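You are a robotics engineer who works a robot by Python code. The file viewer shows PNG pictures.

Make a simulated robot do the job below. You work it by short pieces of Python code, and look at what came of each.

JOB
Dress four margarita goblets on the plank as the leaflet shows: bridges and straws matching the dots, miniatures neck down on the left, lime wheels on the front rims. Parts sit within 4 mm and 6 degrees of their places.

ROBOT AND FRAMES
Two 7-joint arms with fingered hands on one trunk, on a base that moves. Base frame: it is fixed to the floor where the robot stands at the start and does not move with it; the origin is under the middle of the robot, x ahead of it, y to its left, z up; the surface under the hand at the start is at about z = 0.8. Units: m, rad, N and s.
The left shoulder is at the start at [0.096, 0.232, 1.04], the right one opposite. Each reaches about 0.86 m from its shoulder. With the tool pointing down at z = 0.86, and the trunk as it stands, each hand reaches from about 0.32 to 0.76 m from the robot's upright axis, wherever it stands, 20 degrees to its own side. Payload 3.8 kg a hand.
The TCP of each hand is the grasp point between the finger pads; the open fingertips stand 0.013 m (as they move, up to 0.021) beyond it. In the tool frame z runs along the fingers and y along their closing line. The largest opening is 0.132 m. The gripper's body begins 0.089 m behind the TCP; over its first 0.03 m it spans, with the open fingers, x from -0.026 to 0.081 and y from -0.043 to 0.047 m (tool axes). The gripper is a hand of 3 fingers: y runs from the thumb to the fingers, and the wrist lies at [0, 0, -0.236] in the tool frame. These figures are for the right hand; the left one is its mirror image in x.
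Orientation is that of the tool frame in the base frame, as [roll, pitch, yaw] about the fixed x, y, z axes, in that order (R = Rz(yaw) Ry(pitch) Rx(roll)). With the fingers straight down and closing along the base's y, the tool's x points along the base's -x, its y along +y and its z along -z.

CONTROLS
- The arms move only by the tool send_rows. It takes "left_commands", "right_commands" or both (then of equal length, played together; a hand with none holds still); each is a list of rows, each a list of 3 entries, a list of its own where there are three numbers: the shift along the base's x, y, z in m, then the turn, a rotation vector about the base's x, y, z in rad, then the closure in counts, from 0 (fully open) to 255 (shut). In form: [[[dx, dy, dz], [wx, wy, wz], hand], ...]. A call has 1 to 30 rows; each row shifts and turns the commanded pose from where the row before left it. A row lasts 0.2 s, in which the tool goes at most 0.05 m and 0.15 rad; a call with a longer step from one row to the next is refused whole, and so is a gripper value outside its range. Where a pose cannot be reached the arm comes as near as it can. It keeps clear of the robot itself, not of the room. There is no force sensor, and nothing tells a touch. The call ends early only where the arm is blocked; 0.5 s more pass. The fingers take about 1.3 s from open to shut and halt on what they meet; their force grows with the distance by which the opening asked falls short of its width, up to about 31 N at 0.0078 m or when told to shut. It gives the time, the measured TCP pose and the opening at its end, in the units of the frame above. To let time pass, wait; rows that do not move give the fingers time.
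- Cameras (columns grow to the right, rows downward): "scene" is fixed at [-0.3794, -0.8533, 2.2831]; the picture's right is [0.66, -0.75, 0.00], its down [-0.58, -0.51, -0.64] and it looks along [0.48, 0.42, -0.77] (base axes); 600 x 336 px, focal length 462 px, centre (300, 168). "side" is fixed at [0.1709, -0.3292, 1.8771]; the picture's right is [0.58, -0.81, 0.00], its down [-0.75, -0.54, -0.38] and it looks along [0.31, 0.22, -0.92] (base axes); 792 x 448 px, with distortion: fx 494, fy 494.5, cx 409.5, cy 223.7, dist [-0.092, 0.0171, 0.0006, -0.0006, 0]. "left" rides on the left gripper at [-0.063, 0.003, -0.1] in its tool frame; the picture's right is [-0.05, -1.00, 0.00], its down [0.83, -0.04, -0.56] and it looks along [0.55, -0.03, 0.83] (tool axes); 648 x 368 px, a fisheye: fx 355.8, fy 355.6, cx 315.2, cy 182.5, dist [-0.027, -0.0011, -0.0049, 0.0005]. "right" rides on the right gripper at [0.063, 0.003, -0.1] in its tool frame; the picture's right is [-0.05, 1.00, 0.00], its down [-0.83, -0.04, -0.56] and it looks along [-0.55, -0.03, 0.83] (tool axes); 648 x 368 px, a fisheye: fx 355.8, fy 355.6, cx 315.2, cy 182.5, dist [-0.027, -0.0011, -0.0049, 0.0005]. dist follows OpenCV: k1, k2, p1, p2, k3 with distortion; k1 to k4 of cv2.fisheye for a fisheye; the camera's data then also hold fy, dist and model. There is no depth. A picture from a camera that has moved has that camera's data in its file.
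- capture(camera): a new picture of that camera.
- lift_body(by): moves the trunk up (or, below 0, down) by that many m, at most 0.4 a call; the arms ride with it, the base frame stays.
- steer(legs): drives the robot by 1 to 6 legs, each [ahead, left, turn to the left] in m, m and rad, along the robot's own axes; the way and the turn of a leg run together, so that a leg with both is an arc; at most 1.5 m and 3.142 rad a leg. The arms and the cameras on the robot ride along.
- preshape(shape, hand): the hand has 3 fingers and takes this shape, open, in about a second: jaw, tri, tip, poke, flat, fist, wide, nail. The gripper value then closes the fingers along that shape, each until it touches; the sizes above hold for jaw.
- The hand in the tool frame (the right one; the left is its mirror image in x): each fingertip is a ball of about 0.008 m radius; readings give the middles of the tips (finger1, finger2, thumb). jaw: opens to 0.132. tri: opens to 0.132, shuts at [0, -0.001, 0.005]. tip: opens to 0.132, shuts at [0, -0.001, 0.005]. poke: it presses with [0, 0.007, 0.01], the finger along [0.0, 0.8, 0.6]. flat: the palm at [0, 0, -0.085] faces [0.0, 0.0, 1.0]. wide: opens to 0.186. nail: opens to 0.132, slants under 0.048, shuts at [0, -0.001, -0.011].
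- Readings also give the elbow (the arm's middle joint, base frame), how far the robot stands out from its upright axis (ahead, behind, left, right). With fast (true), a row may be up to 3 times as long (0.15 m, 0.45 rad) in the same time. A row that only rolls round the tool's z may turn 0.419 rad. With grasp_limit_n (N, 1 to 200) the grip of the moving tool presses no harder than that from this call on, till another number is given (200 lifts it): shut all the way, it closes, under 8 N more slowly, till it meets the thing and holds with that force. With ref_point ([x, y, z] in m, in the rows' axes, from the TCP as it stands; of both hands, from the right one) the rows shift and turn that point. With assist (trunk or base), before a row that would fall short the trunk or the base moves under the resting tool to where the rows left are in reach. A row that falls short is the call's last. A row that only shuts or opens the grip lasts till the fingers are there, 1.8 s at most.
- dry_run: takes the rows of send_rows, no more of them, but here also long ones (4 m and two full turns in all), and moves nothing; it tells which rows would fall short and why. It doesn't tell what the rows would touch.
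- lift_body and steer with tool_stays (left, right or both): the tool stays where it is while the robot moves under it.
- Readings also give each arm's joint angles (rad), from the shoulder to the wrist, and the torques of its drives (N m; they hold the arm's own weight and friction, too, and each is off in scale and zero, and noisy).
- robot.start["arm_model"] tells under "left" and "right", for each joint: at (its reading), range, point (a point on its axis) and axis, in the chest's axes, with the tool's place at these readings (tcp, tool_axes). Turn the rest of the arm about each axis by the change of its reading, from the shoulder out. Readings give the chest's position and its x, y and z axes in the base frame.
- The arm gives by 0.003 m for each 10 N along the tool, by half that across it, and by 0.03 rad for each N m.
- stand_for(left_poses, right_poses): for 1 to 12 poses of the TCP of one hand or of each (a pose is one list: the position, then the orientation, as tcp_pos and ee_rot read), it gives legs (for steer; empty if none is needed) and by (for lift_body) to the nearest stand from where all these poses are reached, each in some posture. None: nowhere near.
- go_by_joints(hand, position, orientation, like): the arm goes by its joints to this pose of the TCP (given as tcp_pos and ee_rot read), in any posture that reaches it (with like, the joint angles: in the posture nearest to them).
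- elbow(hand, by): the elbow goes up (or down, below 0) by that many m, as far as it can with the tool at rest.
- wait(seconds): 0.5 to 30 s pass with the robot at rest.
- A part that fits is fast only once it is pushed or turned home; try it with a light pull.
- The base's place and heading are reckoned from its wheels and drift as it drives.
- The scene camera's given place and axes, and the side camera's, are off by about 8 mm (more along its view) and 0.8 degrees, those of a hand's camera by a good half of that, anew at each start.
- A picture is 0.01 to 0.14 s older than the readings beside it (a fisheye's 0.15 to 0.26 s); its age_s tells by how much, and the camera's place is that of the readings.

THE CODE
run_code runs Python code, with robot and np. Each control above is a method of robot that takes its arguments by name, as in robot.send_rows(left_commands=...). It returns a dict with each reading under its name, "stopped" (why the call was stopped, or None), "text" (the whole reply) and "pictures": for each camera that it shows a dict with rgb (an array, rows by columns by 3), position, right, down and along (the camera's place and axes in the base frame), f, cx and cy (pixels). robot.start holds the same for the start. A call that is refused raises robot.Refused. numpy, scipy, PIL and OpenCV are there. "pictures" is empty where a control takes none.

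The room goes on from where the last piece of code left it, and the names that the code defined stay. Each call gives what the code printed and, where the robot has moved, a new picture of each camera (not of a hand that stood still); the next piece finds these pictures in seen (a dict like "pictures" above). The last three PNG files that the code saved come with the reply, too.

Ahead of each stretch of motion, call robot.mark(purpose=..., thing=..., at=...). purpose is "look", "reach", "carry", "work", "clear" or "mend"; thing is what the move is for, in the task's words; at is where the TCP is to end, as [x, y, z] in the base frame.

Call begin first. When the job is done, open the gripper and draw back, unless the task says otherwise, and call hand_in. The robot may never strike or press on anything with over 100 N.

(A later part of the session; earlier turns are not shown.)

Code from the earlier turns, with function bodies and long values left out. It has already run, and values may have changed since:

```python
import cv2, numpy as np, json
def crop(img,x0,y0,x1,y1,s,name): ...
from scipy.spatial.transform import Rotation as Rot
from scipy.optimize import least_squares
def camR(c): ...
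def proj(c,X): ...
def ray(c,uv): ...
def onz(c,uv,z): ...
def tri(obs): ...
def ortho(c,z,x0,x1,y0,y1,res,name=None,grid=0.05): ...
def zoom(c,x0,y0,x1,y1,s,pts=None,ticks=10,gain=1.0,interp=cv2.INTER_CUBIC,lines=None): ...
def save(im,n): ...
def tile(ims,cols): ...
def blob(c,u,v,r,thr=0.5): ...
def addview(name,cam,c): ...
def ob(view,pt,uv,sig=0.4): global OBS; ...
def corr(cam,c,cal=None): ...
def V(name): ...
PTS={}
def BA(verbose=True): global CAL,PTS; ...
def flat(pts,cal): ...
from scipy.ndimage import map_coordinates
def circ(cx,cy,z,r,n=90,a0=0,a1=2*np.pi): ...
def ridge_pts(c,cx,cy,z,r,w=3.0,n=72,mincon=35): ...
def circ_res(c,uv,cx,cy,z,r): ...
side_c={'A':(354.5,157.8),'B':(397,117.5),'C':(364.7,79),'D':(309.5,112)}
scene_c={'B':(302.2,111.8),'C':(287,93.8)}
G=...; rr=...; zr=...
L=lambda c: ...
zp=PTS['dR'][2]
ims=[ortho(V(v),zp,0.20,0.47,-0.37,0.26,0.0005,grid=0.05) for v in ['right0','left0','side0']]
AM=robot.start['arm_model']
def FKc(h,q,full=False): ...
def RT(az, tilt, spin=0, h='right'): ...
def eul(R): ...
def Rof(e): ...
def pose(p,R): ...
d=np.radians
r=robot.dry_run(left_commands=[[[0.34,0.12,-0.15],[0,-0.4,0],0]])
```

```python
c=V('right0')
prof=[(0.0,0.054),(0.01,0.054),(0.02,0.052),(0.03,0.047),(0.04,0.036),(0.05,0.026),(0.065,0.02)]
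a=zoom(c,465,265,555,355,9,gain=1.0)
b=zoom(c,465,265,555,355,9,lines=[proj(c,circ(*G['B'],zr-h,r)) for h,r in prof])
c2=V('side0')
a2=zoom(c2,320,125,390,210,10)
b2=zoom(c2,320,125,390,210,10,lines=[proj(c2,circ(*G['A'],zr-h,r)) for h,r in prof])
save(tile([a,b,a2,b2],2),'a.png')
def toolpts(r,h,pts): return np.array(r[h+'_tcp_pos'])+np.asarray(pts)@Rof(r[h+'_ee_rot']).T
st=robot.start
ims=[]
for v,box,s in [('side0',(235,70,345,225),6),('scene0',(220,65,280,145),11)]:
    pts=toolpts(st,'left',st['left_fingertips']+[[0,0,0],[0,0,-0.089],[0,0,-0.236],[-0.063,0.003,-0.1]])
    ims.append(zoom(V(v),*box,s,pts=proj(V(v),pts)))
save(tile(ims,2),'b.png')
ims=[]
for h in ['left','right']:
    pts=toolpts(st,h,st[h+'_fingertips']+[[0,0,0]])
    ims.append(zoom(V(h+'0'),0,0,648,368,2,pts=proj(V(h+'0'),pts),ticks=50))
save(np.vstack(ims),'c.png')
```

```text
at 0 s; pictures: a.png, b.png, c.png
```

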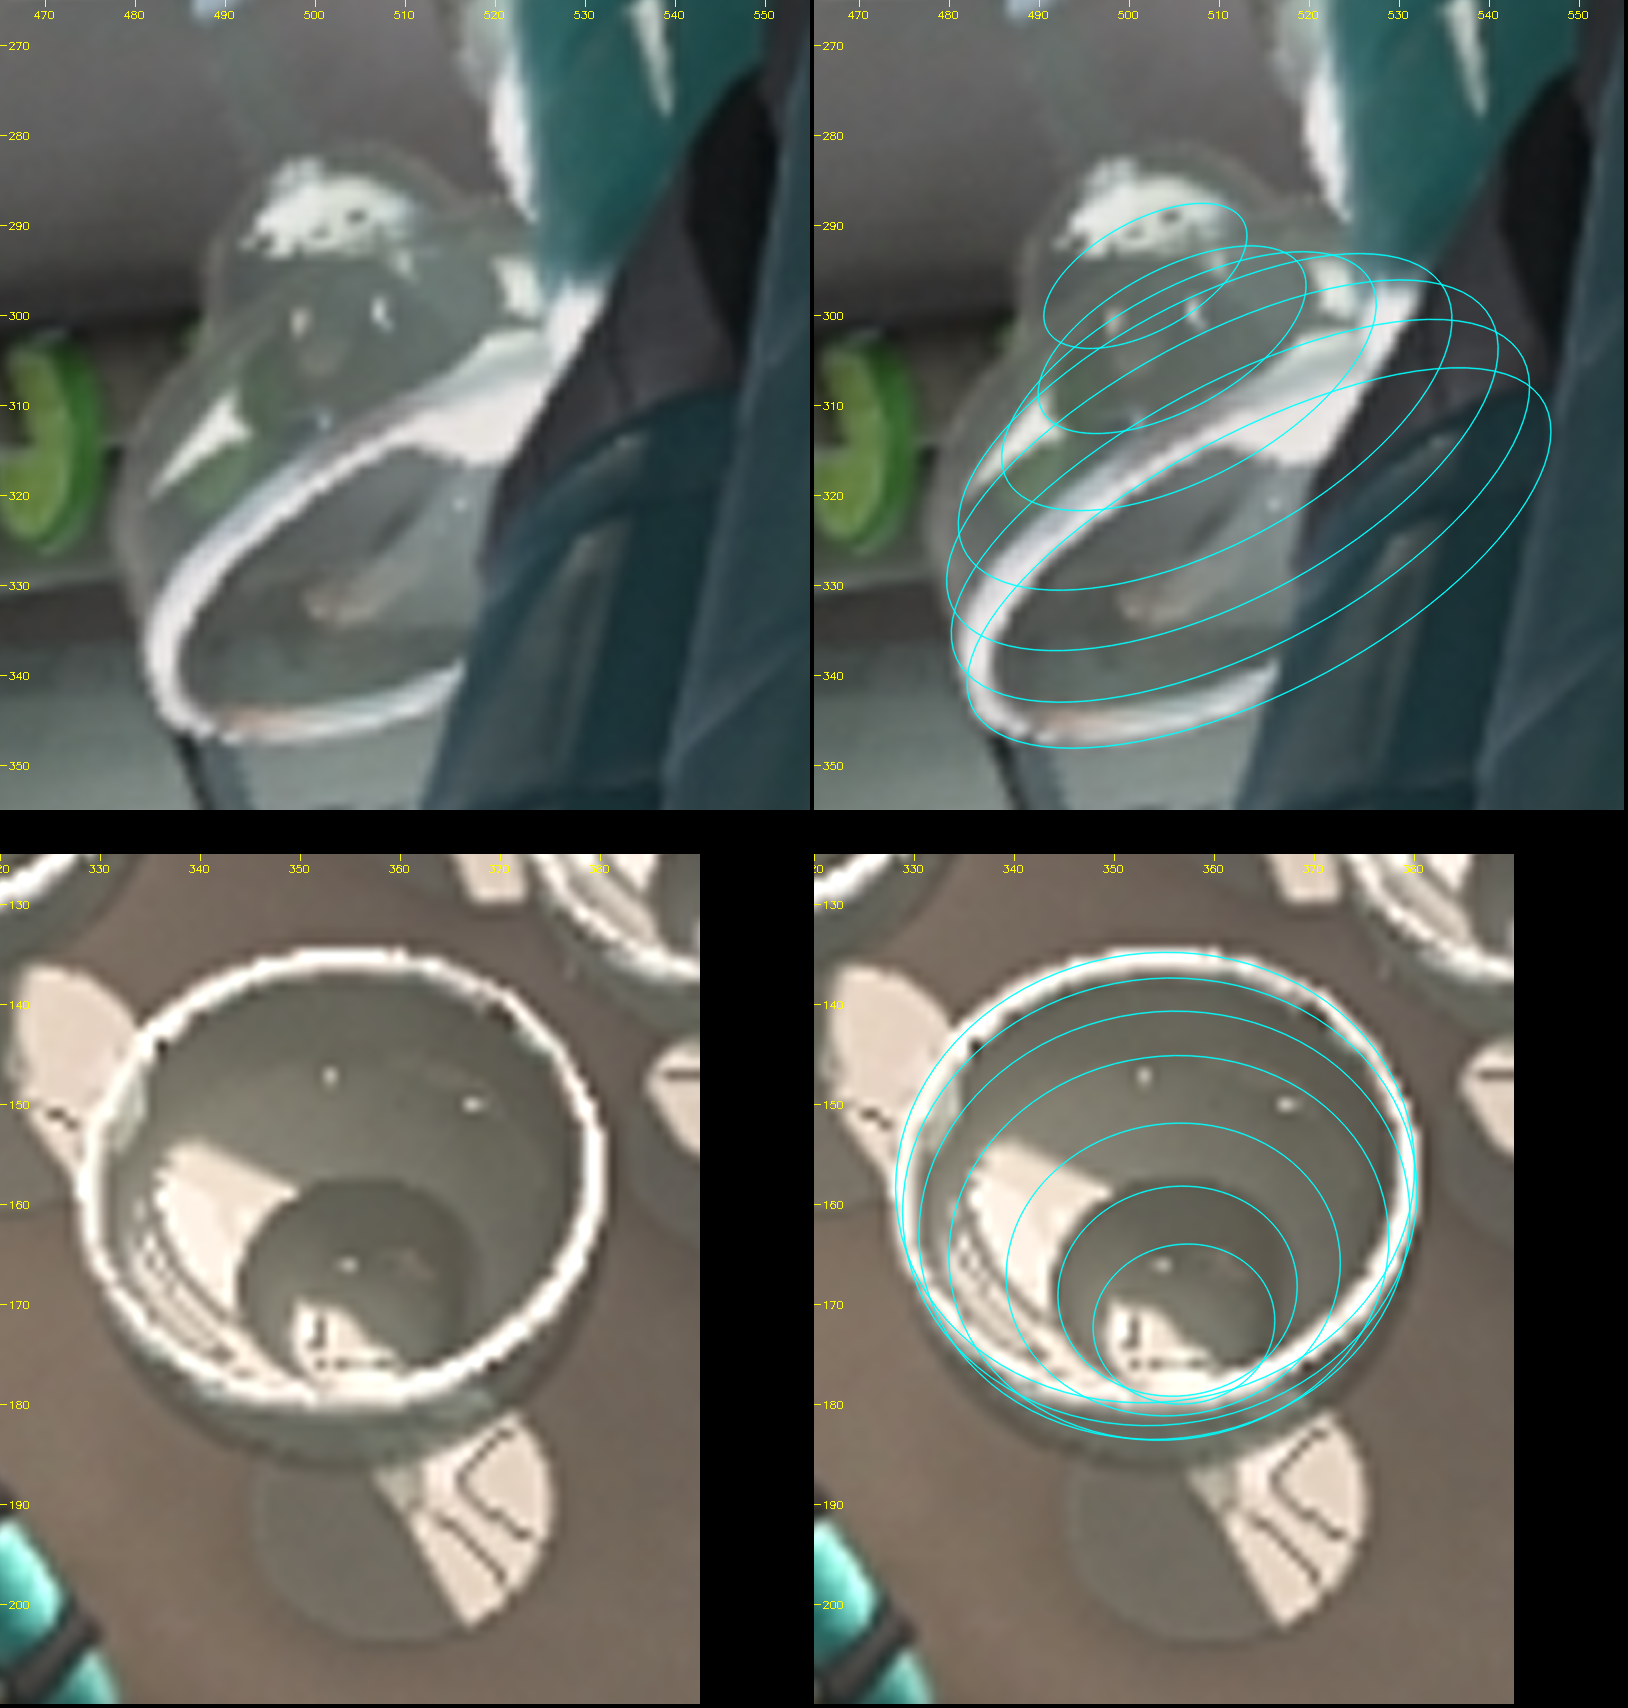

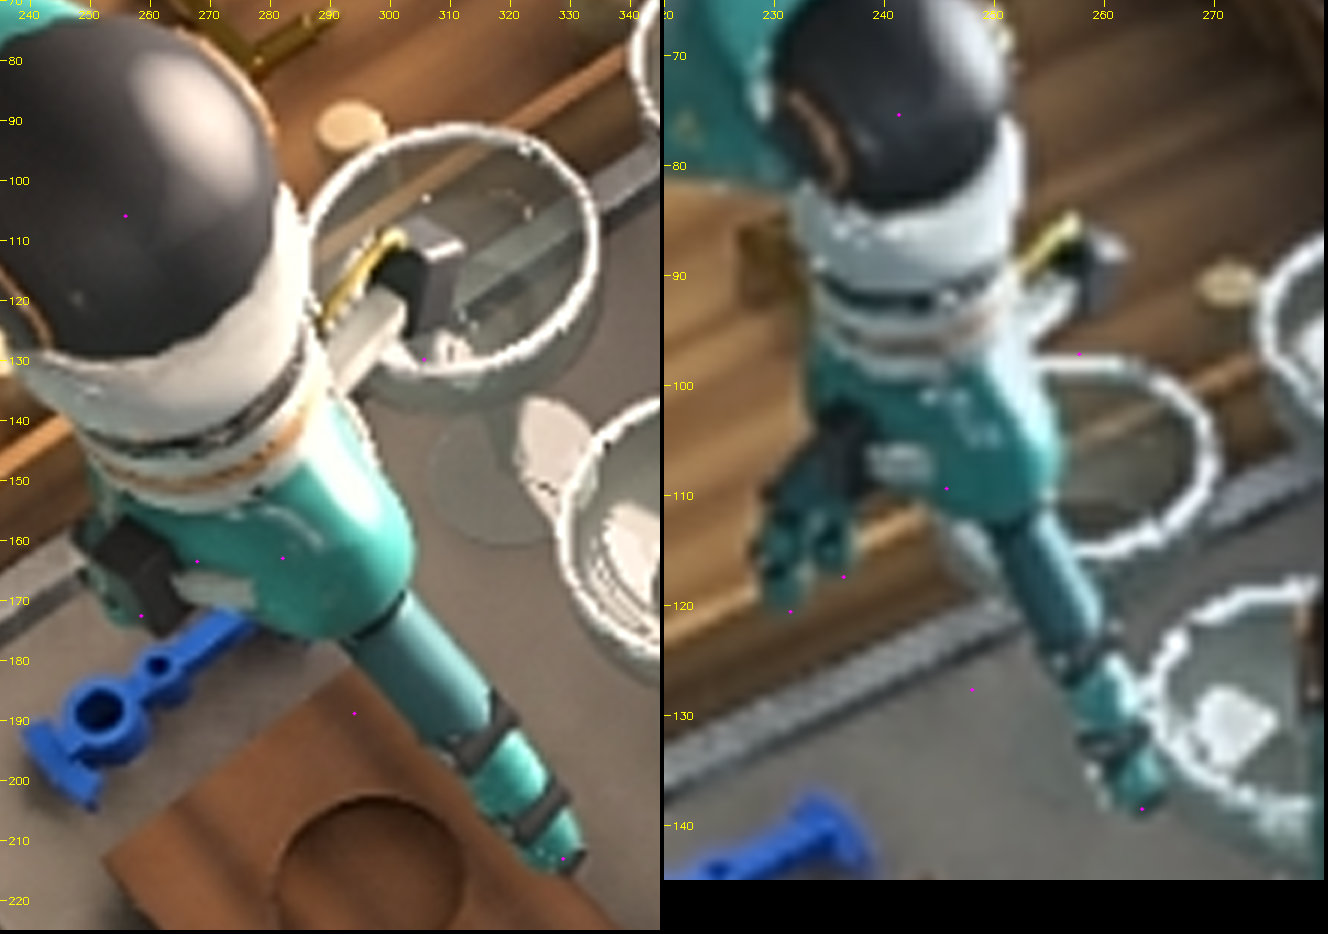

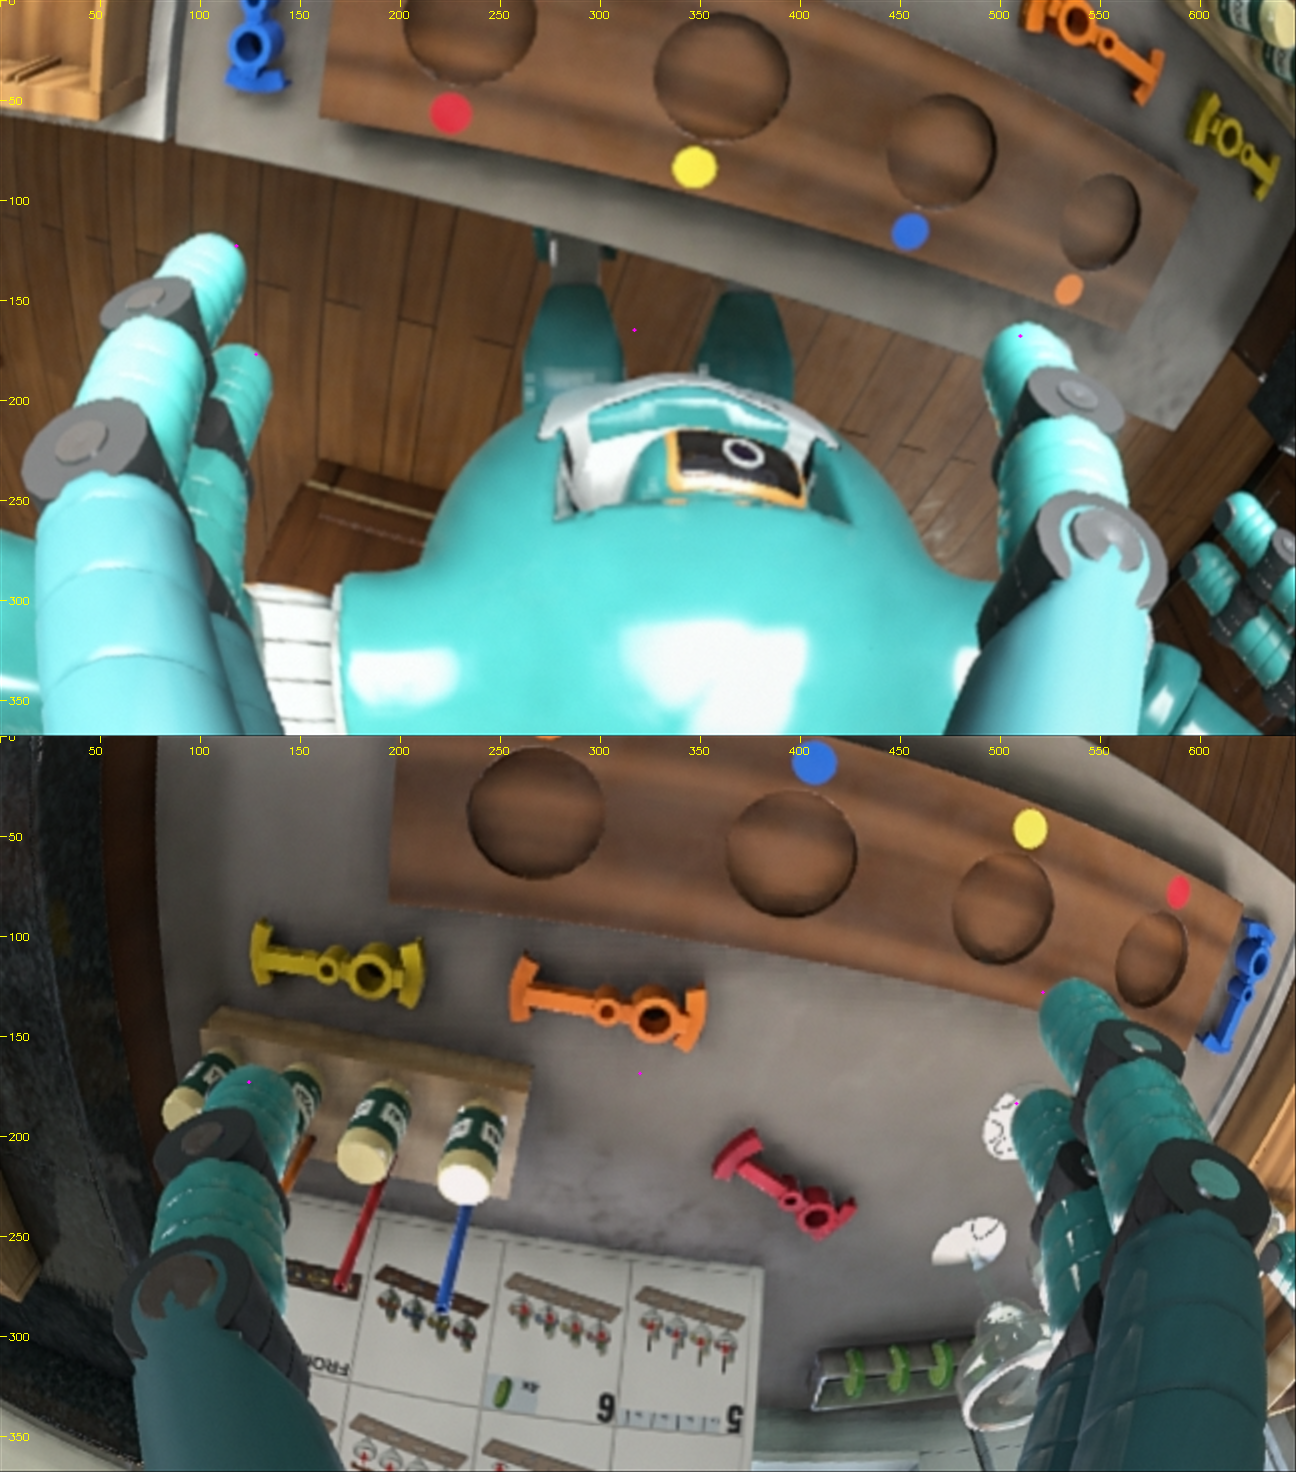

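```python
robot.mark(purpose='reach',thing='first goblet',at=[0.569,0.22,0.96])
r=robot.lift_body(by=0.15,tool_stays='both'); print(r['text']); LAST=r
```

```text
time_s: 2.9
left_tcp_pos: [0.369, 0.0525, 1.1141]
left_ee_rot: [3.14, -0.003, 3.142]
left_opening: 0.1316
left_shape: jaw
left_fingertips: [[-0.0122, 0.0735, 0.0053], [0.0111, 0.0743, 0.0045], [-0.0007, -0.0755, 0.0041]]
left_joint angles: [1.962, 0.874, -1.223, 1.887, -1.173, 1.651, -0.098]
left_joint torques: [13.88, 3.91, 5.44, -1.23, 0.11, 0.1, -0.01]
left_elbow: [0.3148, 0.3442, 1.3163]
right_tcp_pos: [0.3033, -0.2175, 1.1095]
right_ee_rot: [3.14, -0.002, -3.141]
right_opening: 0.1321
right_shape: jaw
right_fingertips: [[0.0112, 0.0742, 0.0054], [-0.0128, 0.074, 0.0048], [-0.0005, -0.0751, 0.0047]]
right_joint angles: [-0.082, 2.56, 0.56, 2.173, -0.67, 1.168, 2.37]
right_joint torques: [7.28, 3.12, 3.06, -3.52, 0.01, 0.09, 0.03]
right_elbow: [0.0911, -0.4095, 1.4405]
trunk travel left (down, up): [-0.475, 0.007]
robot x, y, heading: [-0.0018, 0.0017, -0.0]
stands out: [0.456, 0.28, 0.402, 0.483]
chest position: [-0.0118, -0.0002, 1.1776]
chest axes: [[0.9878, 0.0, -0.1556], [0.0, 1.0, 0.0], [0.1556, 0.0, 0.9878]]
at 3 s; pictures: scene, side
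```

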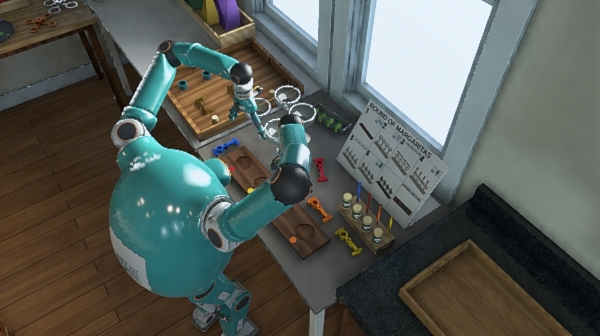

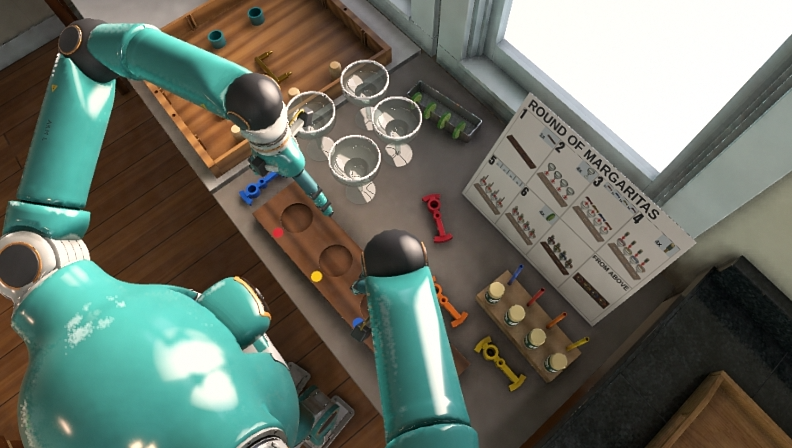

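```python
print('head',tri([(V('side0'),(262,305)),(V('scene0'),(227,172))]))
from scipy.spatial.transform import Slerp
def chest(r=None):
    r=r or LAST; return np.array(r['chest position']),np.array(r['chest axes']).T
def FK(h,q,ch=None,full=False):
    cp,cR=ch or chest(); T,A,p,a=FKc(h,q,True)
    return (cp+cR@T,cR@A,cp+p@cR.T,a@cR.T) if full else (cp+cR@T,cR@A)
def IK(h,p,R,q0,ch=None,iters=40):
    q=np.array(q0,float); rg=np.array(AM[h]['range'])
    for _ in range(iters):
        T,A,pt,ax=FK(h,q,ch,True)
        e=np.r_[p-T,0.3*Rot.from_matrix(R@A.T).as_rotvec()]
        if np.linalg.norm(e)<1e-4: break
        J=np.vstack([np.cross(ax,T-pt).T,0.3*ax.T]); w=np.ones(7)
        for k in range(3):
            Jw=J*w; dq=w*(Jw.T@np.linalg.solve(Jw@Jw.T+1e-4*np.eye(6),e))
            bad=((q+dq<rg[:,0])&(dq<0))|((q+dq>rg[:,1])&(dq>0))
            if not (bad&(w>0.5)).any(): break
            w[bad]=0.02
        q=np.clip(q+dq*min(1,0.3/np.abs(dq).max()),rg[:,0],rg[:,1])
    return q,np.linalg.norm(e)
def cur(h,r=None):
    r=r or LAST; return np.array(r[h+'_tcp_pos']),Rof(r[h+'_ee_rot'])
GRIP={'left':0,'right':0}
def dense(p0,R0,g0,wps,blend=0.04):
    # wps: dicts p,R,g,v (speed m/row on the leg to it), b (corner radius)
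    K=[dict(p=np.array(p0),R=R0,g=g0)]
    for w in wps:
        K.append(dict(p=np.array(w.get('p',K[-1]['p']),float),R=w.get('R',K[-1]['R']),g=w.get('g',K[-1]['g']),v=w.get('v',0.045),w=w.get('w',0.135),b=w.get('b',blend)))
    n=len(K)-1; L=[np.linalg.norm(K[i+1]['p']-K[i]['p']) for i in range(n)]
    def at(i,t):
        a,b=K[i],K[i+1]
        return a['p']+(b['p']-a['p'])*t, a['R']@Rot.from_rotvec(t*Rot.from_matrix(a['R'].T@b['R']).as_rotvec()).as_matrix(), a['g']+(b['g']-a['g'])*t
    fr=[(0,0)]*(n+1)
    for i in range(1,n):
        b=min(K[i]['b'],0.49*L[i-1] if i>1 else 0.8*L[0],0.49*L[i] if i<n-1 else 0.8*L[i])
        fr[i]=(b/max(L[i-1],1e-9),b/max(L[i],1e-9))
    out=[]
    for i in range(n):
        for t in np.linspace(fr[i][1],1-fr[i+1][0],25): out.append((*at(i,t),K[i+1]['v'],K[i+1]['w']))
        if i<n-1 and fr[i+1][0]>0:
            for s in np.linspace(0,1,17)[1:-1]:
                A=at(i,1-fr[i+1][0]*(1-s)); B=at(i+1,fr[i+1][1]*s)
                R=A[1]@Rot.from_rotvec(s*Rot.from_matrix(A[1].T@B[1]).as_rotvec()).as_matrix()
                out.append((A[0]*(1-s)+B[0]*s,R,A[2]*(1-s)+B[2]*s,K[i+1]['v']*(1-s)+K[i+2]['v']*s,K[i+1]['w']*(1-s)+K[i+2]['w']*s))
    return out
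def cost(D):
    return np.r_[0,np.cumsum([max(np.linalg.norm(b[0]-a[0])/b[3],Rot.from_matrix(a[1].T@b[1]).magnitude()/b[4],abs(b[2]-a[2])/45,1e-9) for a,b in zip(D[:-1],D[1:])])]
def sample(D,N=None):
    s=cost(D); T=s[-1]
    if N is None: N=max(1,int(np.ceil(T+(0.9 if T>1.5 else 0))))
    wgt=np.ones(N)
    if N>=3: wgt[0]=wgt[-1]=0.55
    ss=np.cumsum(wgt)/wgt.sum()*T; out=[]
    for x in ss:
        i=min(max(np.searchsorted(s,x)-1,0),len(D)-2); t=np.clip((x-s[i])/(s[i+1]-s[i]),0,1); a,b=D[i],D[i+1]
        out.append((a[0]+(b[0]-a[0])*t,a[1]@Rot.from_rotvec(t*Rot.from_matrix(a[1].T@b[1]).as_rotvec()).as_matrix(),a[2]+(b[2]-a[2])*t))
    return out
def torows(p0,R0,S):
    rows=[]
    for p,R,g in S:
        rows.append([[float(x) for x in p-p0],[float(x) for x in Rot.from_matrix(R@R0.T).as_rotvec()],int(round(g))]); p0,R0=p,R
    return rows
def plan(**hw):
    SS={h:sample(dense(*cur(h),GRIP[h],w)) for h,w in hw.items() if w}
    N=max(len(s) for s in SS.values())
    for h in SS:
        if len(SS[h])<N: SS[h]=sample(dense(*cur(h),GRIP[h],hw[h]),N)
    return SS,{h+'_commands':torows(*cur(h),s) for h,s in SS.items()}
def simul(h,S,q=None,ch=None,every=3):
    q=np.array(LAST[h+'_joint angles']) if q is None else q
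    for i,(p,R,g) in enumerate(S):
        q,e=IK(h,p,R,q,ch)
        if e>2e-3 or i%every==0 or i==len(S)-1:
            pt=FK(h,q,ch,True)[2]; print(h,i,'err %.3f'%e,np.round(p,3),'q',np.round(q,2),'elb',np.round(pt[3],2),'wr',np.round(pt[5],2))
    return q
def brief(r,hs=('left','right')):
    print('t',r['time_s'],'stopped',r['stopped'],'chest',r['chest position'],'base',r['robot x, y, heading'])
    for h in hs: print(h,r[h+'_tcp_pos'],r[h+'_ee_rot'],'open',r[h+'_opening'],'tips',r[h+'_fingertips'],'\n   q',r[h+'_joint angles'],'tq',r[h+'_joint torques'],'elb',r[h+'_elbow'])
def go(left=None,right=None,quiet=False,**kw):
    global LAST
    SS,cm=plan(left=left,right=right); N=len(next(iter(cm.values())))
    for a in range(0,N,30):
        r=robot.send_rows(**{k:v[a:a+30] for k,v in cm.items()},**kw); LAST=r
        if r['stopped']: print('STOPPED',r['stopped'],r['text'][:600]); break
    for h in SS:
        GRIP[h]=int(round(SS[h][-1][2])); p,R=cur(h)
        print(h,'rows',N,'err mm',np.round(1000*(p-SS[h][-1][0]),1),'deg',np.round(np.degrees(Rot.from_matrix(R@SS[h][-1][1].T).as_rotvec()),2))
    if not quiet: brief(r,list(SS))
    return r
def dry(left=None,right=None):
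    SS,cm=plan(left=left,right=right); print(len(next(iter(cm.values()))),'rows;',robot.dry_run(**{k:v[:30] for k,v in cm.items()})['text']); return SS
def plank():
    Dts=np.array([PTS[k] for k in ['dR','dY','dB','dO']]); u=Dts[0]-Dts[3]; u[2]=0; u/=np.linalg.norm(u); n=np.array([u[1],-u[0],0]); return Dts,u,n
Dts,U,Nn=plank(); REC={k:Dts[i]+0.0545*Nn for i,k in enumerate('RYBO')}; print(REC,U)
q=np.array(LAST['left_joint angles'])
for name,p,az in [('A',[*G['A'],0.962],-35),('O',[*REC['O'][:2],0.985],-70),('D',[*G['D'],0.962],-40),('B',[*REC['B'][:2],0.985],-70),('B',[*G['B'],0.962],-58),('Y',[*REC['Y'][:2],0.985],-70),('C',[*G['C'],0.962],-25),('R',[*REC['R'][:2],0.985],-70)]:
    for tilt in (20,30):
        q2,e=IK('left',np.array(p),RT(d(az),d(tilt),0,'left'),q,iters=150); pt=FK('left',q2,None,True)[2]
        print(name,tilt,'%.4f'%e,np.round(q2,2),np.round(pt[3],2),np.round(pt[5],2))
```

```text
head (array([ 0.1857, -0.0328,  1.1022]), [array([-0.5, -0. ]), array([0.2, 0.1])])
{'R': array([0.3898, 0.1415, 0.835 ]), 'Y': array([0.362 , 0.0049, 0.8349]), 'B': array([ 0.3342, -0.1315,  0.8348]), 'O': array([ 0.3061, -0.2673,  0.8349])} [0.2005 0.9797 0.    ]
A 20 0.0000 [ 1.6   0.87 -1.31  1.7  -1.72  1.2  -0.98] [0.32 0.38 1.2 ] [0.47 0.12 1.18]
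A 30 0.0000 [ 1.54  0.96 -1.32  1.86 -1.9   1.05 -0.86] [0.31 0.4  1.2 ] [0.44 0.14 1.17]
O 20 0.0000 [ 1.91  0.06 -1.32  1.51 -1.68  1.21 -0.92] [0.33 0.1  1.23] [ 0.28 -0.19  1.21]
O 30 0.0000 [ 1.87  0.15 -1.36  1.69 -1.87  1.07 -0.76] [0.34 0.13 1.22] [ 0.27 -0.16  1.19]
D 20 0.0001 [ 1.46  1.14 -1.24  1.59 -1.55  1.16 -1.51] [0.27 0.45 1.2 ] [0.51 0.27 1.18]
D 30 0.0001 [ 1.39  1.24 -1.23  1.71 -1.58  0.94 -1.49] [0.24 0.48 1.2 ] [0.48 0.3  1.17]
B 20 0.0000 [ 1.76  0.47 -1.3   1.94 -1.71  1.24 -0.92] [0.35 0.24 1.22] [ 0.31 -0.06  1.21]
B 30 0.0001 [ 1.71  0.55 -1.32  2.07 -1.89  1.1  -0.83] [0.35 0.27 1.21] [ 0.29 -0.02  1.19]
B 20 0.0000 [ 1.64  0.48 -1.21  0.7  -1.47  1.27 -2.06] [0.35 0.26 1.18] [0.62 0.13 1.18]
B 30 0.0000 [ 1.55  0.62 -1.16  0.95 -1.46  1.1  -2.01] [0.35 0.31 1.17] [0.6  0.16 1.17]
Y 20 0.0000 [ 1.6   0.89 -1.22  2.18 -1.66  1.24 -1.14] [0.32 0.38 1.21] [0.33 0.08 1.21]
Y 30 0.0000 [ 1.39  0.94 -1.07  2.27 -1.8   1.18 -1.16] [0.3  0.41 1.16] [0.32 0.12 1.19]
C 20 0.0001 [ 1.62  0.61 -1.26  0.67 -1.56  1.21 -1.62] [0.35 0.3  1.19] [0.64 0.21 1.18]
C 30 0.0001 [ 1.54  0.78 -1.25  1.01 -1.64  1.01 -1.44] [0.33 0.36 1.18] [0.6  0.23 1.17]
R 20 0.0001 [ 1.38  1.29 -1.08  2.21 -1.5   1.22 -1.56] [0.23 0.49 1.21] [0.36 0.22 1.21]
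R 30 0.0000 [ 1.    1.26 -0.69  2.24 -1.57  1.21 -1.65] [0.2  0.51 1.14] [0.35 0.25 1.19]
at 3 s; pictures: none, as the robot has not moved
```

```python
def gob_grasp(xy,az,tilt,depth=0.013):
    R=RT(d(az),d(tilt),0,'left'); return np.array([xy[0],xy[1],zr-depth])-R@np.array([0,-0.0005,0.005]),R
pA,RA=gob_grasp(G['A'],-40,20)
Z=np.array([0,0,1.])
wl=[dict(p=pA+0.06*Z,R=RA)]
wr=[dict(p=[0.37,-0.48,1.06],R=RT(d(-105),0,0,'right'))]
SS=dry(left=wl,right=wr); simul('left',SS['left']); simul('right',SS['right']);
```

```text
11 rows; every row is in reach
left fingertips at the last pose, as now bent (base frame): [[0.59, 0.12, 1.026], [0.573, 0.135, 1.018], [0.486, 0.014, 1.023]]
right fingertips at the last pose, as now bent (base frame): [[0.294, -0.472, 1.055], [0.3, -0.449, 1.056], [0.441, -0.499, 1.057]]
left 0 err 0.000 [0.378 0.054 1.109] q [ 1.95  0.87 -1.23  1.88 -1.2   1.65 -0.15] elb [0.31 0.35 1.31] wr [0.37 0.05 1.35]
left 3 err 0.000 [0.427 0.059 1.083] q [ 1.87  0.89 -1.23  1.84 -1.36  1.57 -0.44] elb [0.32 0.36 1.29] wr [0.4  0.07 1.32]
left 6 err 0.000 [0.476 0.065 1.057] q [ 1.78  0.91 -1.24  1.79 -1.5   1.46 -0.74] elb [0.32 0.37 1.26] wr [0.43 0.09 1.29]
left 9 err 0.000 [0.525 0.07  1.031] q [ 1.69  0.91 -1.24  1.7  -1.58  1.32 -1.06] elb [0.32 0.38 1.24] wr [0.47 0.12 1.25]
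left 10 err 0.000 [0.534 0.071 1.026] q [ 1.68  0.91 -1.24  1.68 -1.59  1.29 -1.12] elb [0.32 0.38 1.23] wr [0.47 0.12 1.25]
right 0 err 0.000 [ 0.307 -0.232  1.107] q [-0.1   2.52  0.55  2.16 -0.71  1.19  2.28] elb [ 0.09 -0.42  1.43] wr [ 0.31 -0.23  1.34]
right 3 err 0.000 [ 0.327 -0.31   1.092] q [-0.14  2.3   0.48  2.09 -0.9   1.32  1.79] elb [ 0.08 -0.48  1.39] wr [ 0.33 -0.31  1.33]
right 6 err 0.000 [ 0.347 -0.388  1.077] q [-0.18  2.14  0.45  1.95 -1.04  1.42  1.23] elb [ 0.08 -0.51  1.34] wr [ 0.35 -0.39  1.31]
right 9 err 0.000 [ 0.366 -0.466  1.063] q [-0.28  2.08  0.42  1.75 -1.1   1.44  0.61] elb [ 0.07 -0.52  1.32] wr [ 0.37 -0.47  1.3 ]
right 10 err 0.000 [ 0.37 -0.48  1.06] q [-0.3   2.08  0.42  1.7  -1.1   1.43  0.49] elb [ 0.08 -0.52  1.32] wr [ 0.37 -0.48  1.3 ]
at 3 s; pictures: scene, side
```

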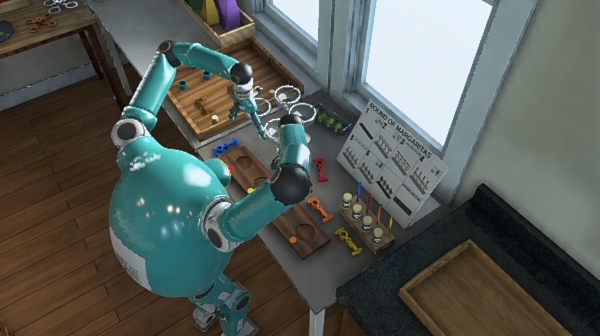

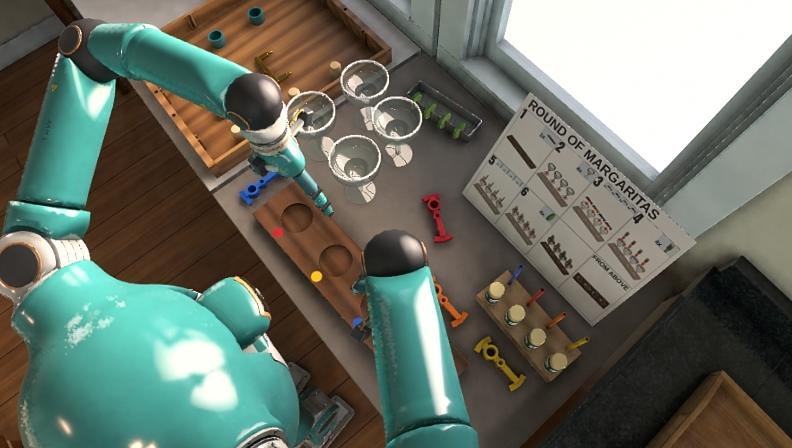

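```python
READ={}
def snap(tag,cams=('left','right','side','scene')):
    import time
    time.sleep(0.4)
    for k in cams:
        r=robot.capture(camera=k); addview(k+tag,k,r['pictures'][k]); READ[k+tag]=r if 'left_tcp_pos' in r else LAST
    return r
robot.mark(purpose='reach',thing='first goblet',at=[float(x) for x in pA])
go(left=wl,right=wr)
r=snap('1'); print(r.keys())
```

```text
left rows 11 err mm [ 0.5 -1.8 -1.5] deg [-0.36 -0.29 -0.06]
right rows 11 err mm [-1.7  0.3  1.2] deg [ 0.56 -0.12 -0.25]
t 5.5 stopped None chest [-0.0117, 0.0001, 1.1785] base [-0.0019, 0.0017, -0.0]
left [0.5342, 0.0696, 1.0248] [-3.14, 0.357, 2.443] open 0.1316 tips [[-0.0122, 0.0735, 0.0053], [0.0111, 0.0743, 0.0045], [-0.0007, -0.0755, 0.0041]] 
   q [1.663, 0.913, -1.237, 1.686, -1.6, 1.285, -1.121] tq [15.31, 4.87, 5.78, 0.31, -0.18, -0.29, -0.07] elb [0.3182, 0.381, 1.2303]
right [0.3683, -0.4797, 1.0612] [3.141, 0.01, -1.837] open 0.1321 tips [[0.0112, 0.0742, 0.0054], [-0.0128, 0.074, 0.0048], [-0.0005, -0.0751, 0.0047]] 
   q [-0.349, 2.046, 0.496, 1.709, -1.124, 1.464, 0.51] tq [6.71, 9.9, 5.58, -1.74, -0.05, -0.02, 0.06] elb [0.0698, -0.5274, 1.317]
dict_keys(['stopped', 'text', 'taken', 'pictures'])
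at 6 s; pictures: scene, right, left, side
```

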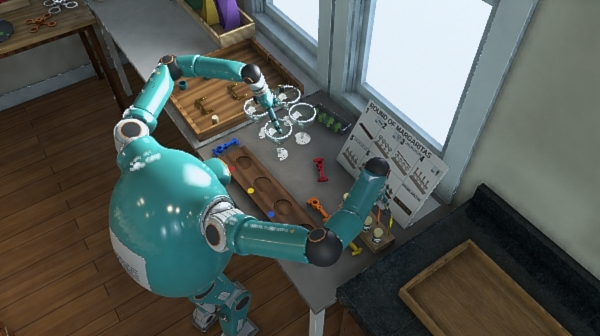

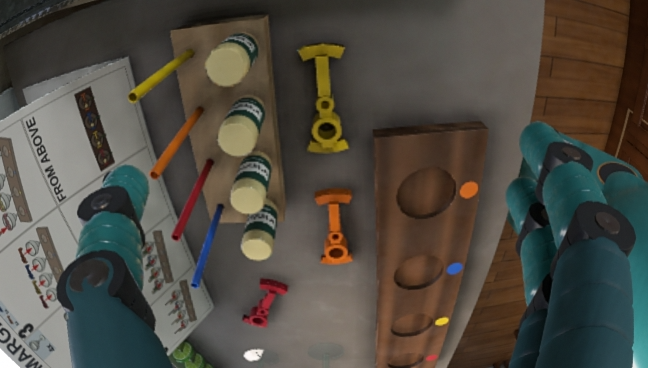

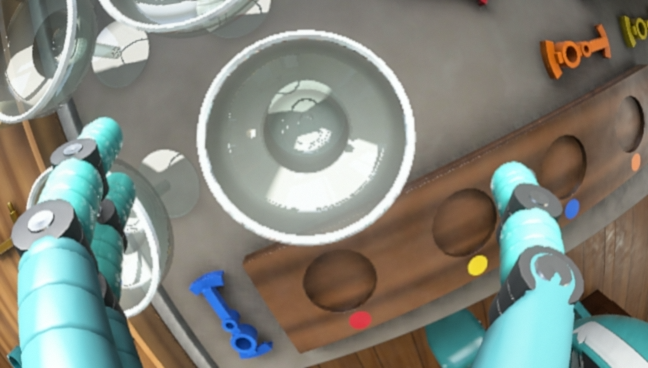

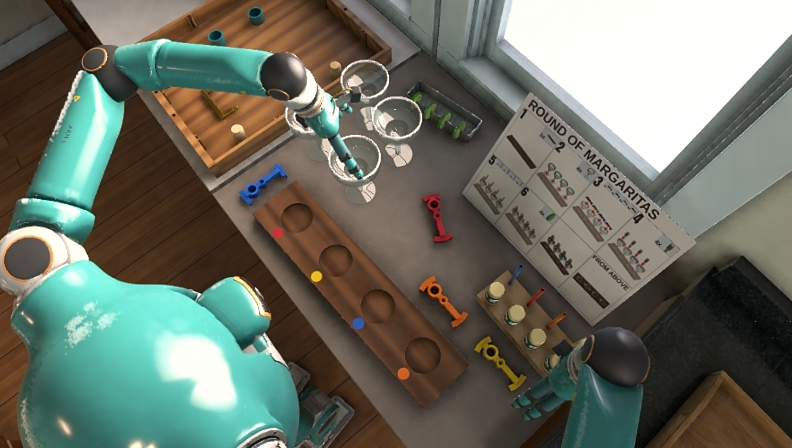

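```python
RAD={'d':0.0125,'b':0.009,'s':0.004,'m':0.0165}
def blob2(c,X,rad,k=1.6):
    # blob centre on a locally rectified horizontal patch, returned as a pixel
    n=41; g=np.linspace(-rad*k,rad*k,n); XX=np.stack(list(np.meshgrid(X[0]+g,X[1]+g,indexing='ij'))+[np.full((n,n),X[2])],-1)
    uv=proj(c,XX).astype(np.float32); H,W=c['rgb'].shape[:2]
    if uv.min()<0 or uv[...,0].max()>W-1 or uv[...,1].max()>H-1: return None
    w=cv2.remap(c['rgb'],uv[...,0],uv[...,1],cv2.INTER_LINEAR).astype(float); m=n//2
    rr_=np.hypot(*np.meshgrid(g,g))
    fg=np.median(w[rr_<rad*0.45],0); bg=np.median(w[(rr_>rad*1.2)&(rr_<rad*min(k,1.5))],0)
    a=((w-bg)@(fg-bg))/max((fg-bg)@(fg-bg),1e-6); perp=np.linalg.norm((w-bg)-a[...,None]*(fg-bg),axis=-1)
    _,lab=cv2.connectedComponents(((a>0.5)&(perp<0.6*np.linalg.norm(fg-bg)+10)).astype(np.uint8))
    if lab[m,m]==0: return None
    mk=lab==lab[m,m]; Q=XX[mk].mean(0); r_=np.sqrt(mk.sum()/np.pi)*(g[1]-g[0])
    return proj(c,Q),r_,Q
def radof(n): return RAD['d'] if n[0]=='d' else RAD['m'] if n[0]=='m' else RAD['b'] if n[1]=='b' else RAD['s']
def auto(view,names,sig=0.35,show=True):
    c=V(view); ims=[]
    for n in names:
        X=PTS[n].copy(); b=None
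        for _ in range(3):
            b=blob2(c,X,radof(n))
            if b is None: break
            X=b[2]
        if b is None: print(view,n,'none'); continue
        ok=abs(b[1]/radof(n)-1)<0.25
        print(view,n,np.round(b[0],1),'pred',np.round(proj(c,PTS[n]),1),'r %.4f'%b[1],'' if ok else 'REJ')
        if ok: ob(view,n,b[0],sig)
auto('left1',['dR','dY','dB','dO','Bb','Bs','Ob','Os'])
auto('right1',['dR','dY','dB','dO','Yb','Ys','Ob','Os','Rb'])
auto('side1',['dR','dY','dB','dO','Ob','Os'],0.25)
c=V('right1')
save(tile([zoom(c,115,10,365,300,4,pts=proj(c,np.array(list(PTS.values())))),zoom(c,0,50,215,368,4,gain=1.3)],2),'a.png')
c=V('left1')
save(zoom(c,0,0,648,368,2.4,ticks=50,pts=proj(c,np.array(list(PTS.values()))),lines=[proj(c,circ(*G[k],zr,rr)) for k in G]+[proj(c,circ(*G[k],0.815,0.035)) for k in G]+[proj(c,circ(*REC[k],0.037)) for k in REC]),'b.png')
```

```text
left1 dR [359.8 320. ] pred [364.5 324.8] r 0.0119 
left1 dY [477.3 265.2] pred [481.4 268.3] r 0.0119 
left1 dB [571.8 208.6] pred [574.9 210.2] r 0.0118 
left1 dO [635.5 161.7] pred [637.6 162.5] r 0.0120 
left1 Bb [246.6 350.3] pred [247.4 349.2] r 0.0098 
left1 Bs [235.4 332.6] pred [233.9 331.7] r 0.0045 
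left1 Ob [571.   53.5] pred [572.6  55.2] r 0.0090 
left1 Os [585.9  48.4] pred [587.3  49.8] r 0.0037 
right1 dR [431.2 357.3] pred [425.5 357.8] r 0.0120 
right1 dY [441.6 321. ] pred [435.7 322.6] r 0.0125 
right1 dB [454.3 268.2] pred [448.3 271.4] r 0.0122 
right1 dO [468.6 189.6] pred [463.2 195.5] r 0.0122 
right1 Yb [326.4 130.4] pred [322. 137.] r 0.0095 
right1 Ys [325.3 111. ] pred [320.8 111.3] r 0.0043 
right1 Ob [335.7 252.7] pred [330.8 256.1] r 0.0094 
right1 Os [333.8 240.7] pred [330.1 240.3] r 0.0046 
right1 Rb [257.3 320.4] pred [252.8 321.3] r 0.0088 
side1 dR [277.4 232.2] pred [277.4 232.3] r 0.0120 
side1 dY [316. 276.] pred [316. 276.] r 0.0123 
side1 dB [357.9 323. ] pred [357.7 322.9] r 0.0118 
side1 dO [402.9 373.2] pred [402.4 373. ] r 0.0119 
side1 Ob [434.1 289.7] pred [434.3 289.7] r 0.0091 
side1 Os [443.  299.7] pred [443.1 299.8] r 0.0038
at 6 s; pictures: b.png
```

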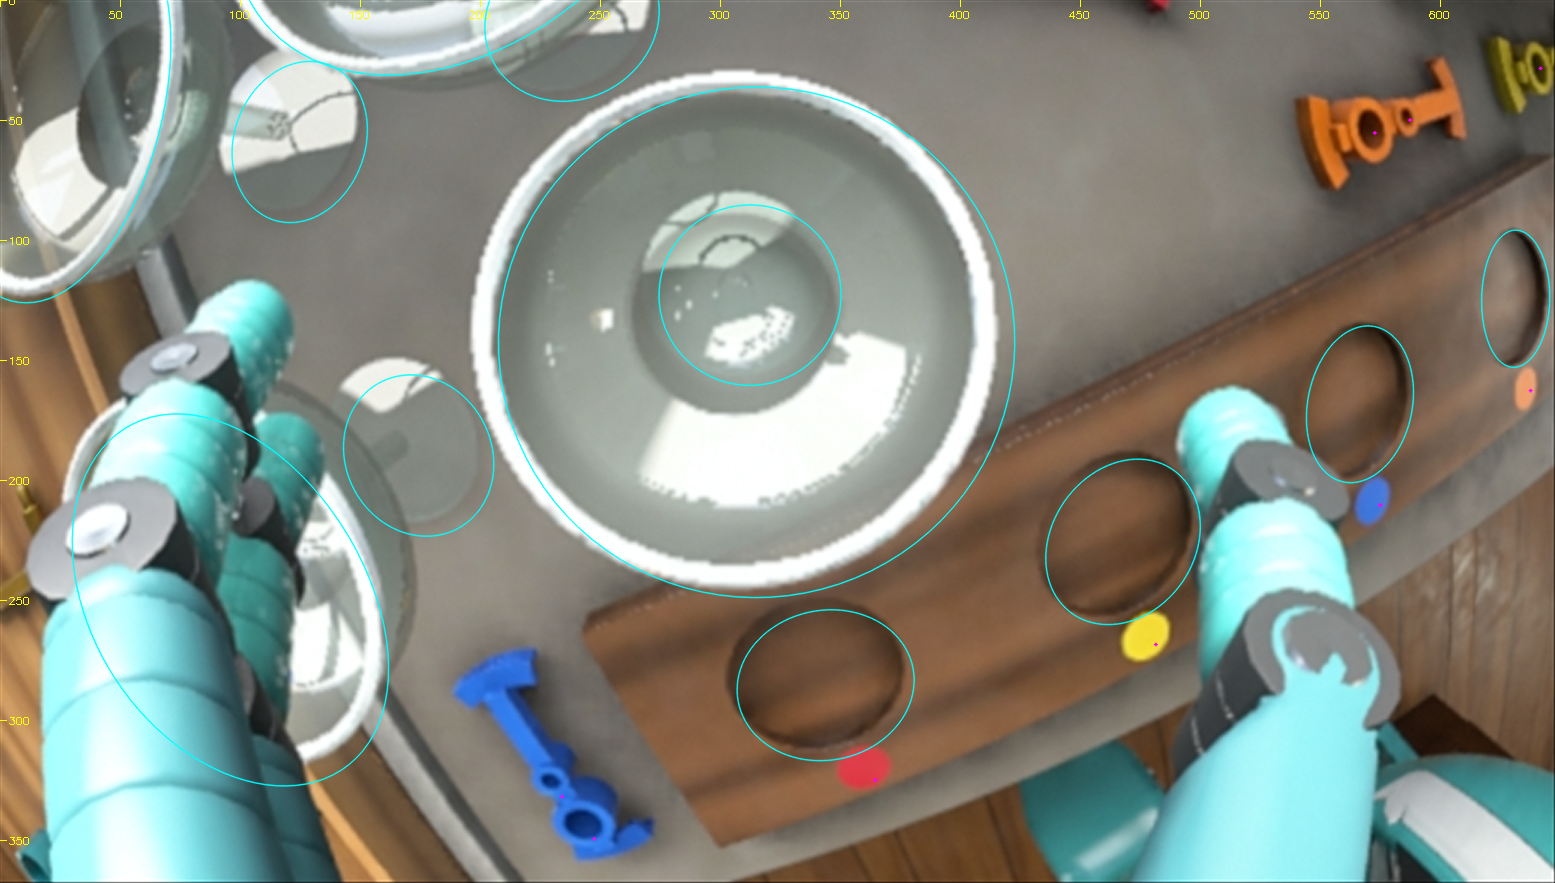

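```python
c=V('right1')
save(tile([zoom(c,290,35,360,165,6),zoom(c,300,180,370,275,7),zoom(c,120,20,290,300,3.4)],3),'a.png')
save(tile([zoom(c,60,75,130,185,7,gain=1.5),zoom(V('left1'),185,265,280,365,7),zoom(c,235,270,295,335,8)],3),'b.png')
```

```text
at 6 s; pictures: a.png
```

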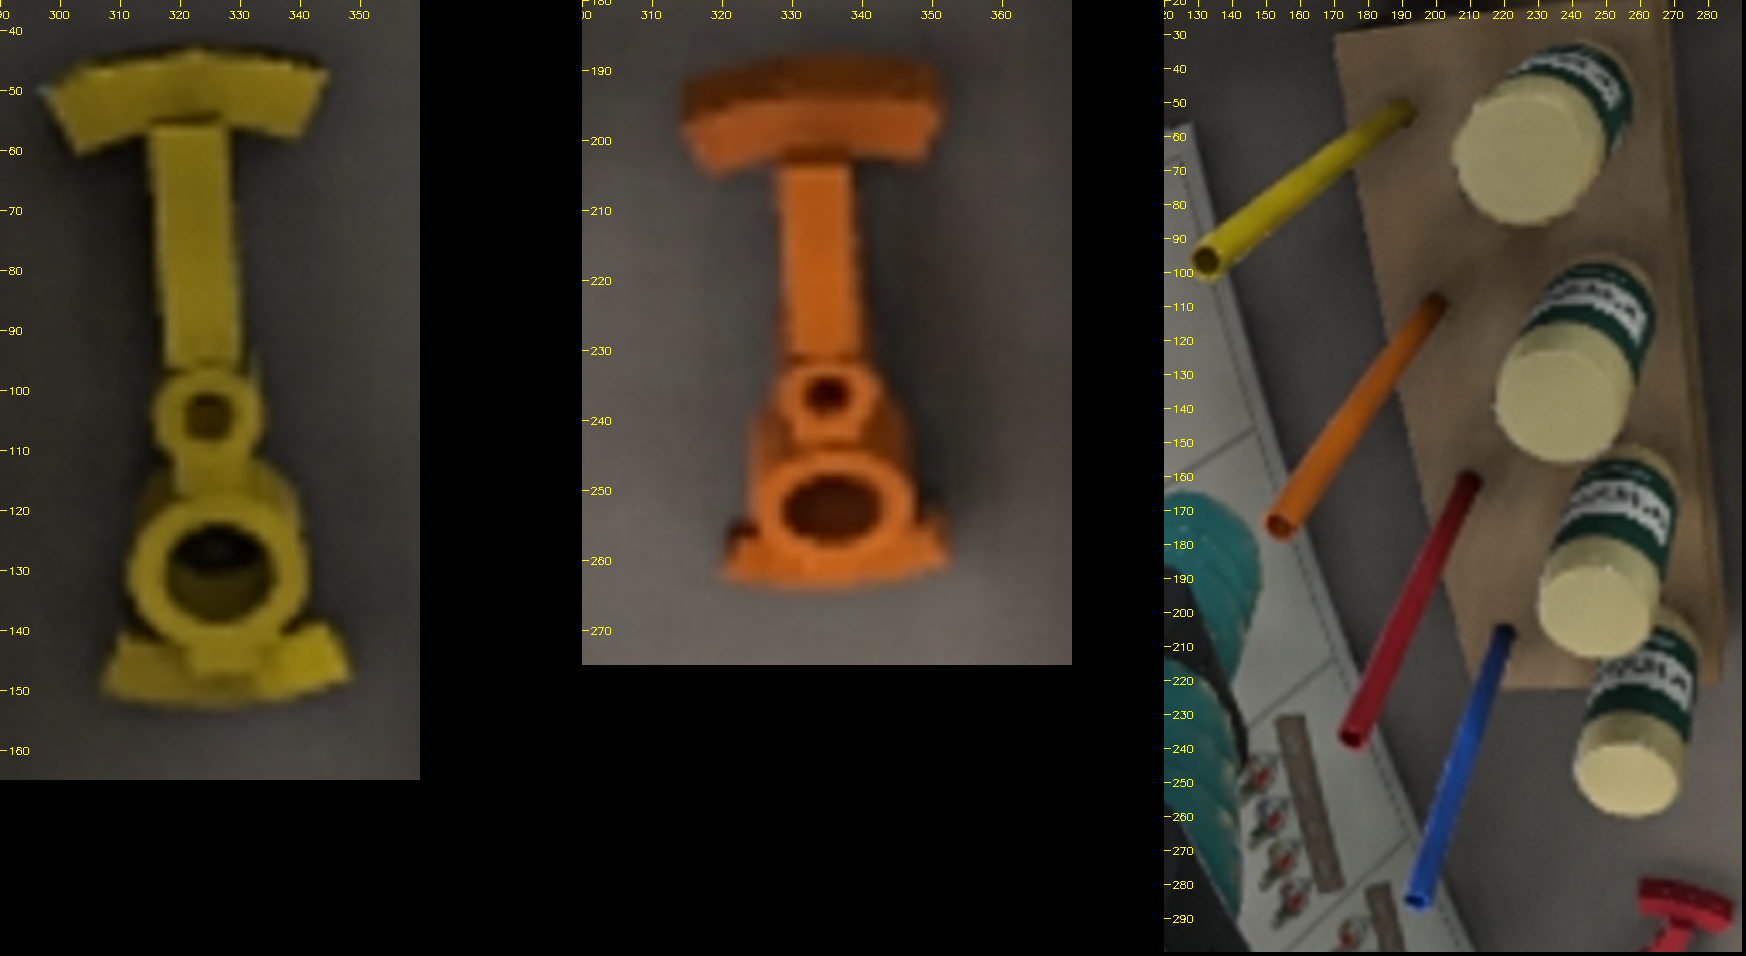

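```python
for p,uv in dict(Ys=(324.7,104.5),Os=(335,236.3),sY=(132.7,96.5),sO=(154.3,174.5),sR=(175.5,237),sB=(194.5,284.8),m4=(226,66),m3=(236.7,139.3),m2=(246.7,200),m1=(256.3,249.2)).items(): ob('right1',p,uv,0.5)
for p,uv in dict(Bb=(242.7,343.3),Bs=(228.7,324.8)).items(): ob('left1',p,uv,0.5)
BA()
c=V('right1')
a=zoom(c,55,75,135,185,8,gain=1.5,ticks=0); a=np.rot90(a,-1)
b=zoom(c,0,130,70,360,6,gain=1.5,ticks=0); b=np.rot90(b,-1)
save(tile([a,b],1),'a.png')
```

```text
scene [ 0.0017 -0.0019 -0.0001 -0.003  -0.0003  0.0069] sd [0.0052 0.0051 0.0072 0.0029 0.003  0.0034]
side [0.0077 0.0069 0.0177 0.0033 0.0024 0.0067] sd [0.0041 0.0035 0.0043 0.0033 0.0038 0.0036]
left [ 0.0114 -0.0075 -0.0009 -0.0166 -0.013  -0.0009] sd [0.0015 0.0017 0.0015 0.0029 0.0024 0.0031]
right [-0.0074 -0.0002  0.0077  0.0061 -0.0017  0.0039] sd [0.0011 0.0009 0.0018 0.0013 0.0024 0.003 ]
Bb [0.3881 0.272  0.827 ] sd [0.0021 0.0027 0.001 ]
Bs [0.4169 0.2666 0.8268] sd [0.0021 0.0026 0.001 ]
Ob [ 0.4343 -0.2173  0.8271] sd [0.0005 0.0006 0.001 ]
Os [ 0.427  -0.2451  0.827 ] sd [0.0005 0.0005 0.001 ]
Rb [ 0.6017 -0.1022  0.8272] sd [0.001  0.0012 0.001 ]
Rs [ 0.5831 -0.1242  0.827 ] sd [0.0009 0.001  0.001 ]
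Yb [ 0.3934 -0.3863  0.8268] sd [0.0007 0.0006 0.001 ]
Ys [ 0.3858 -0.4138  0.8268] sd [0.0008 0.0007 0.001 ]
dB [ 0.2819 -0.1275  0.8306] sd [0.0012 0.0011 0.001 ]
dO [ 0.2535 -0.2636  0.8304] sd [0.0011 0.001  0.001 ]
dR [0.3388 0.1454 0.8307] sd [0.0017 0.0021 0.0011]
dY [0.3103 0.0086 0.8308] sd [0.0014 0.0015 0.001 ]
m1 [ 0.4862 -0.3268  0.9097] sd [0.0005 0.0004 0.0011]
m2 [ 0.4694 -0.3834  0.9094] sd [0.0005 0.0005 0.0012]
m3 [ 0.4527 -0.4406  0.9097] sd [0.0007 0.0007 0.0012]
m4 [ 0.4359 -0.4978  0.9096] sd [0.0008 0.0009 0.0012]
sB [ 0.5354 -0.342   0.9584] sd [0.0005 0.0004 0.0012]
sO [ 0.502  -0.4558  0.9585] sd [0.0008 0.0007 0.0012]
sR [ 0.5187 -0.399   0.9585] sd [0.0005 0.0005 0.0012]
sY [ 0.4857 -0.5125  0.9586] sd [0.0009 0.0009 0.0012]
rms 0.35003924426765715 worst [('right1', 'dR', array([-1.5, -0.2])), ('left1', 'dO', array([ 1.2, -0.5])), ('right1', 'dY', array([-1.2,  0. ])), ('right1', 'Ys', array([ 1.1, -0.2])), ('scene0', 'Bs', array([ 0.3, -1. ])), ('right0', 'm2', array([-0.3,  0.9]))]
at 6 s; pictures: a.png
```

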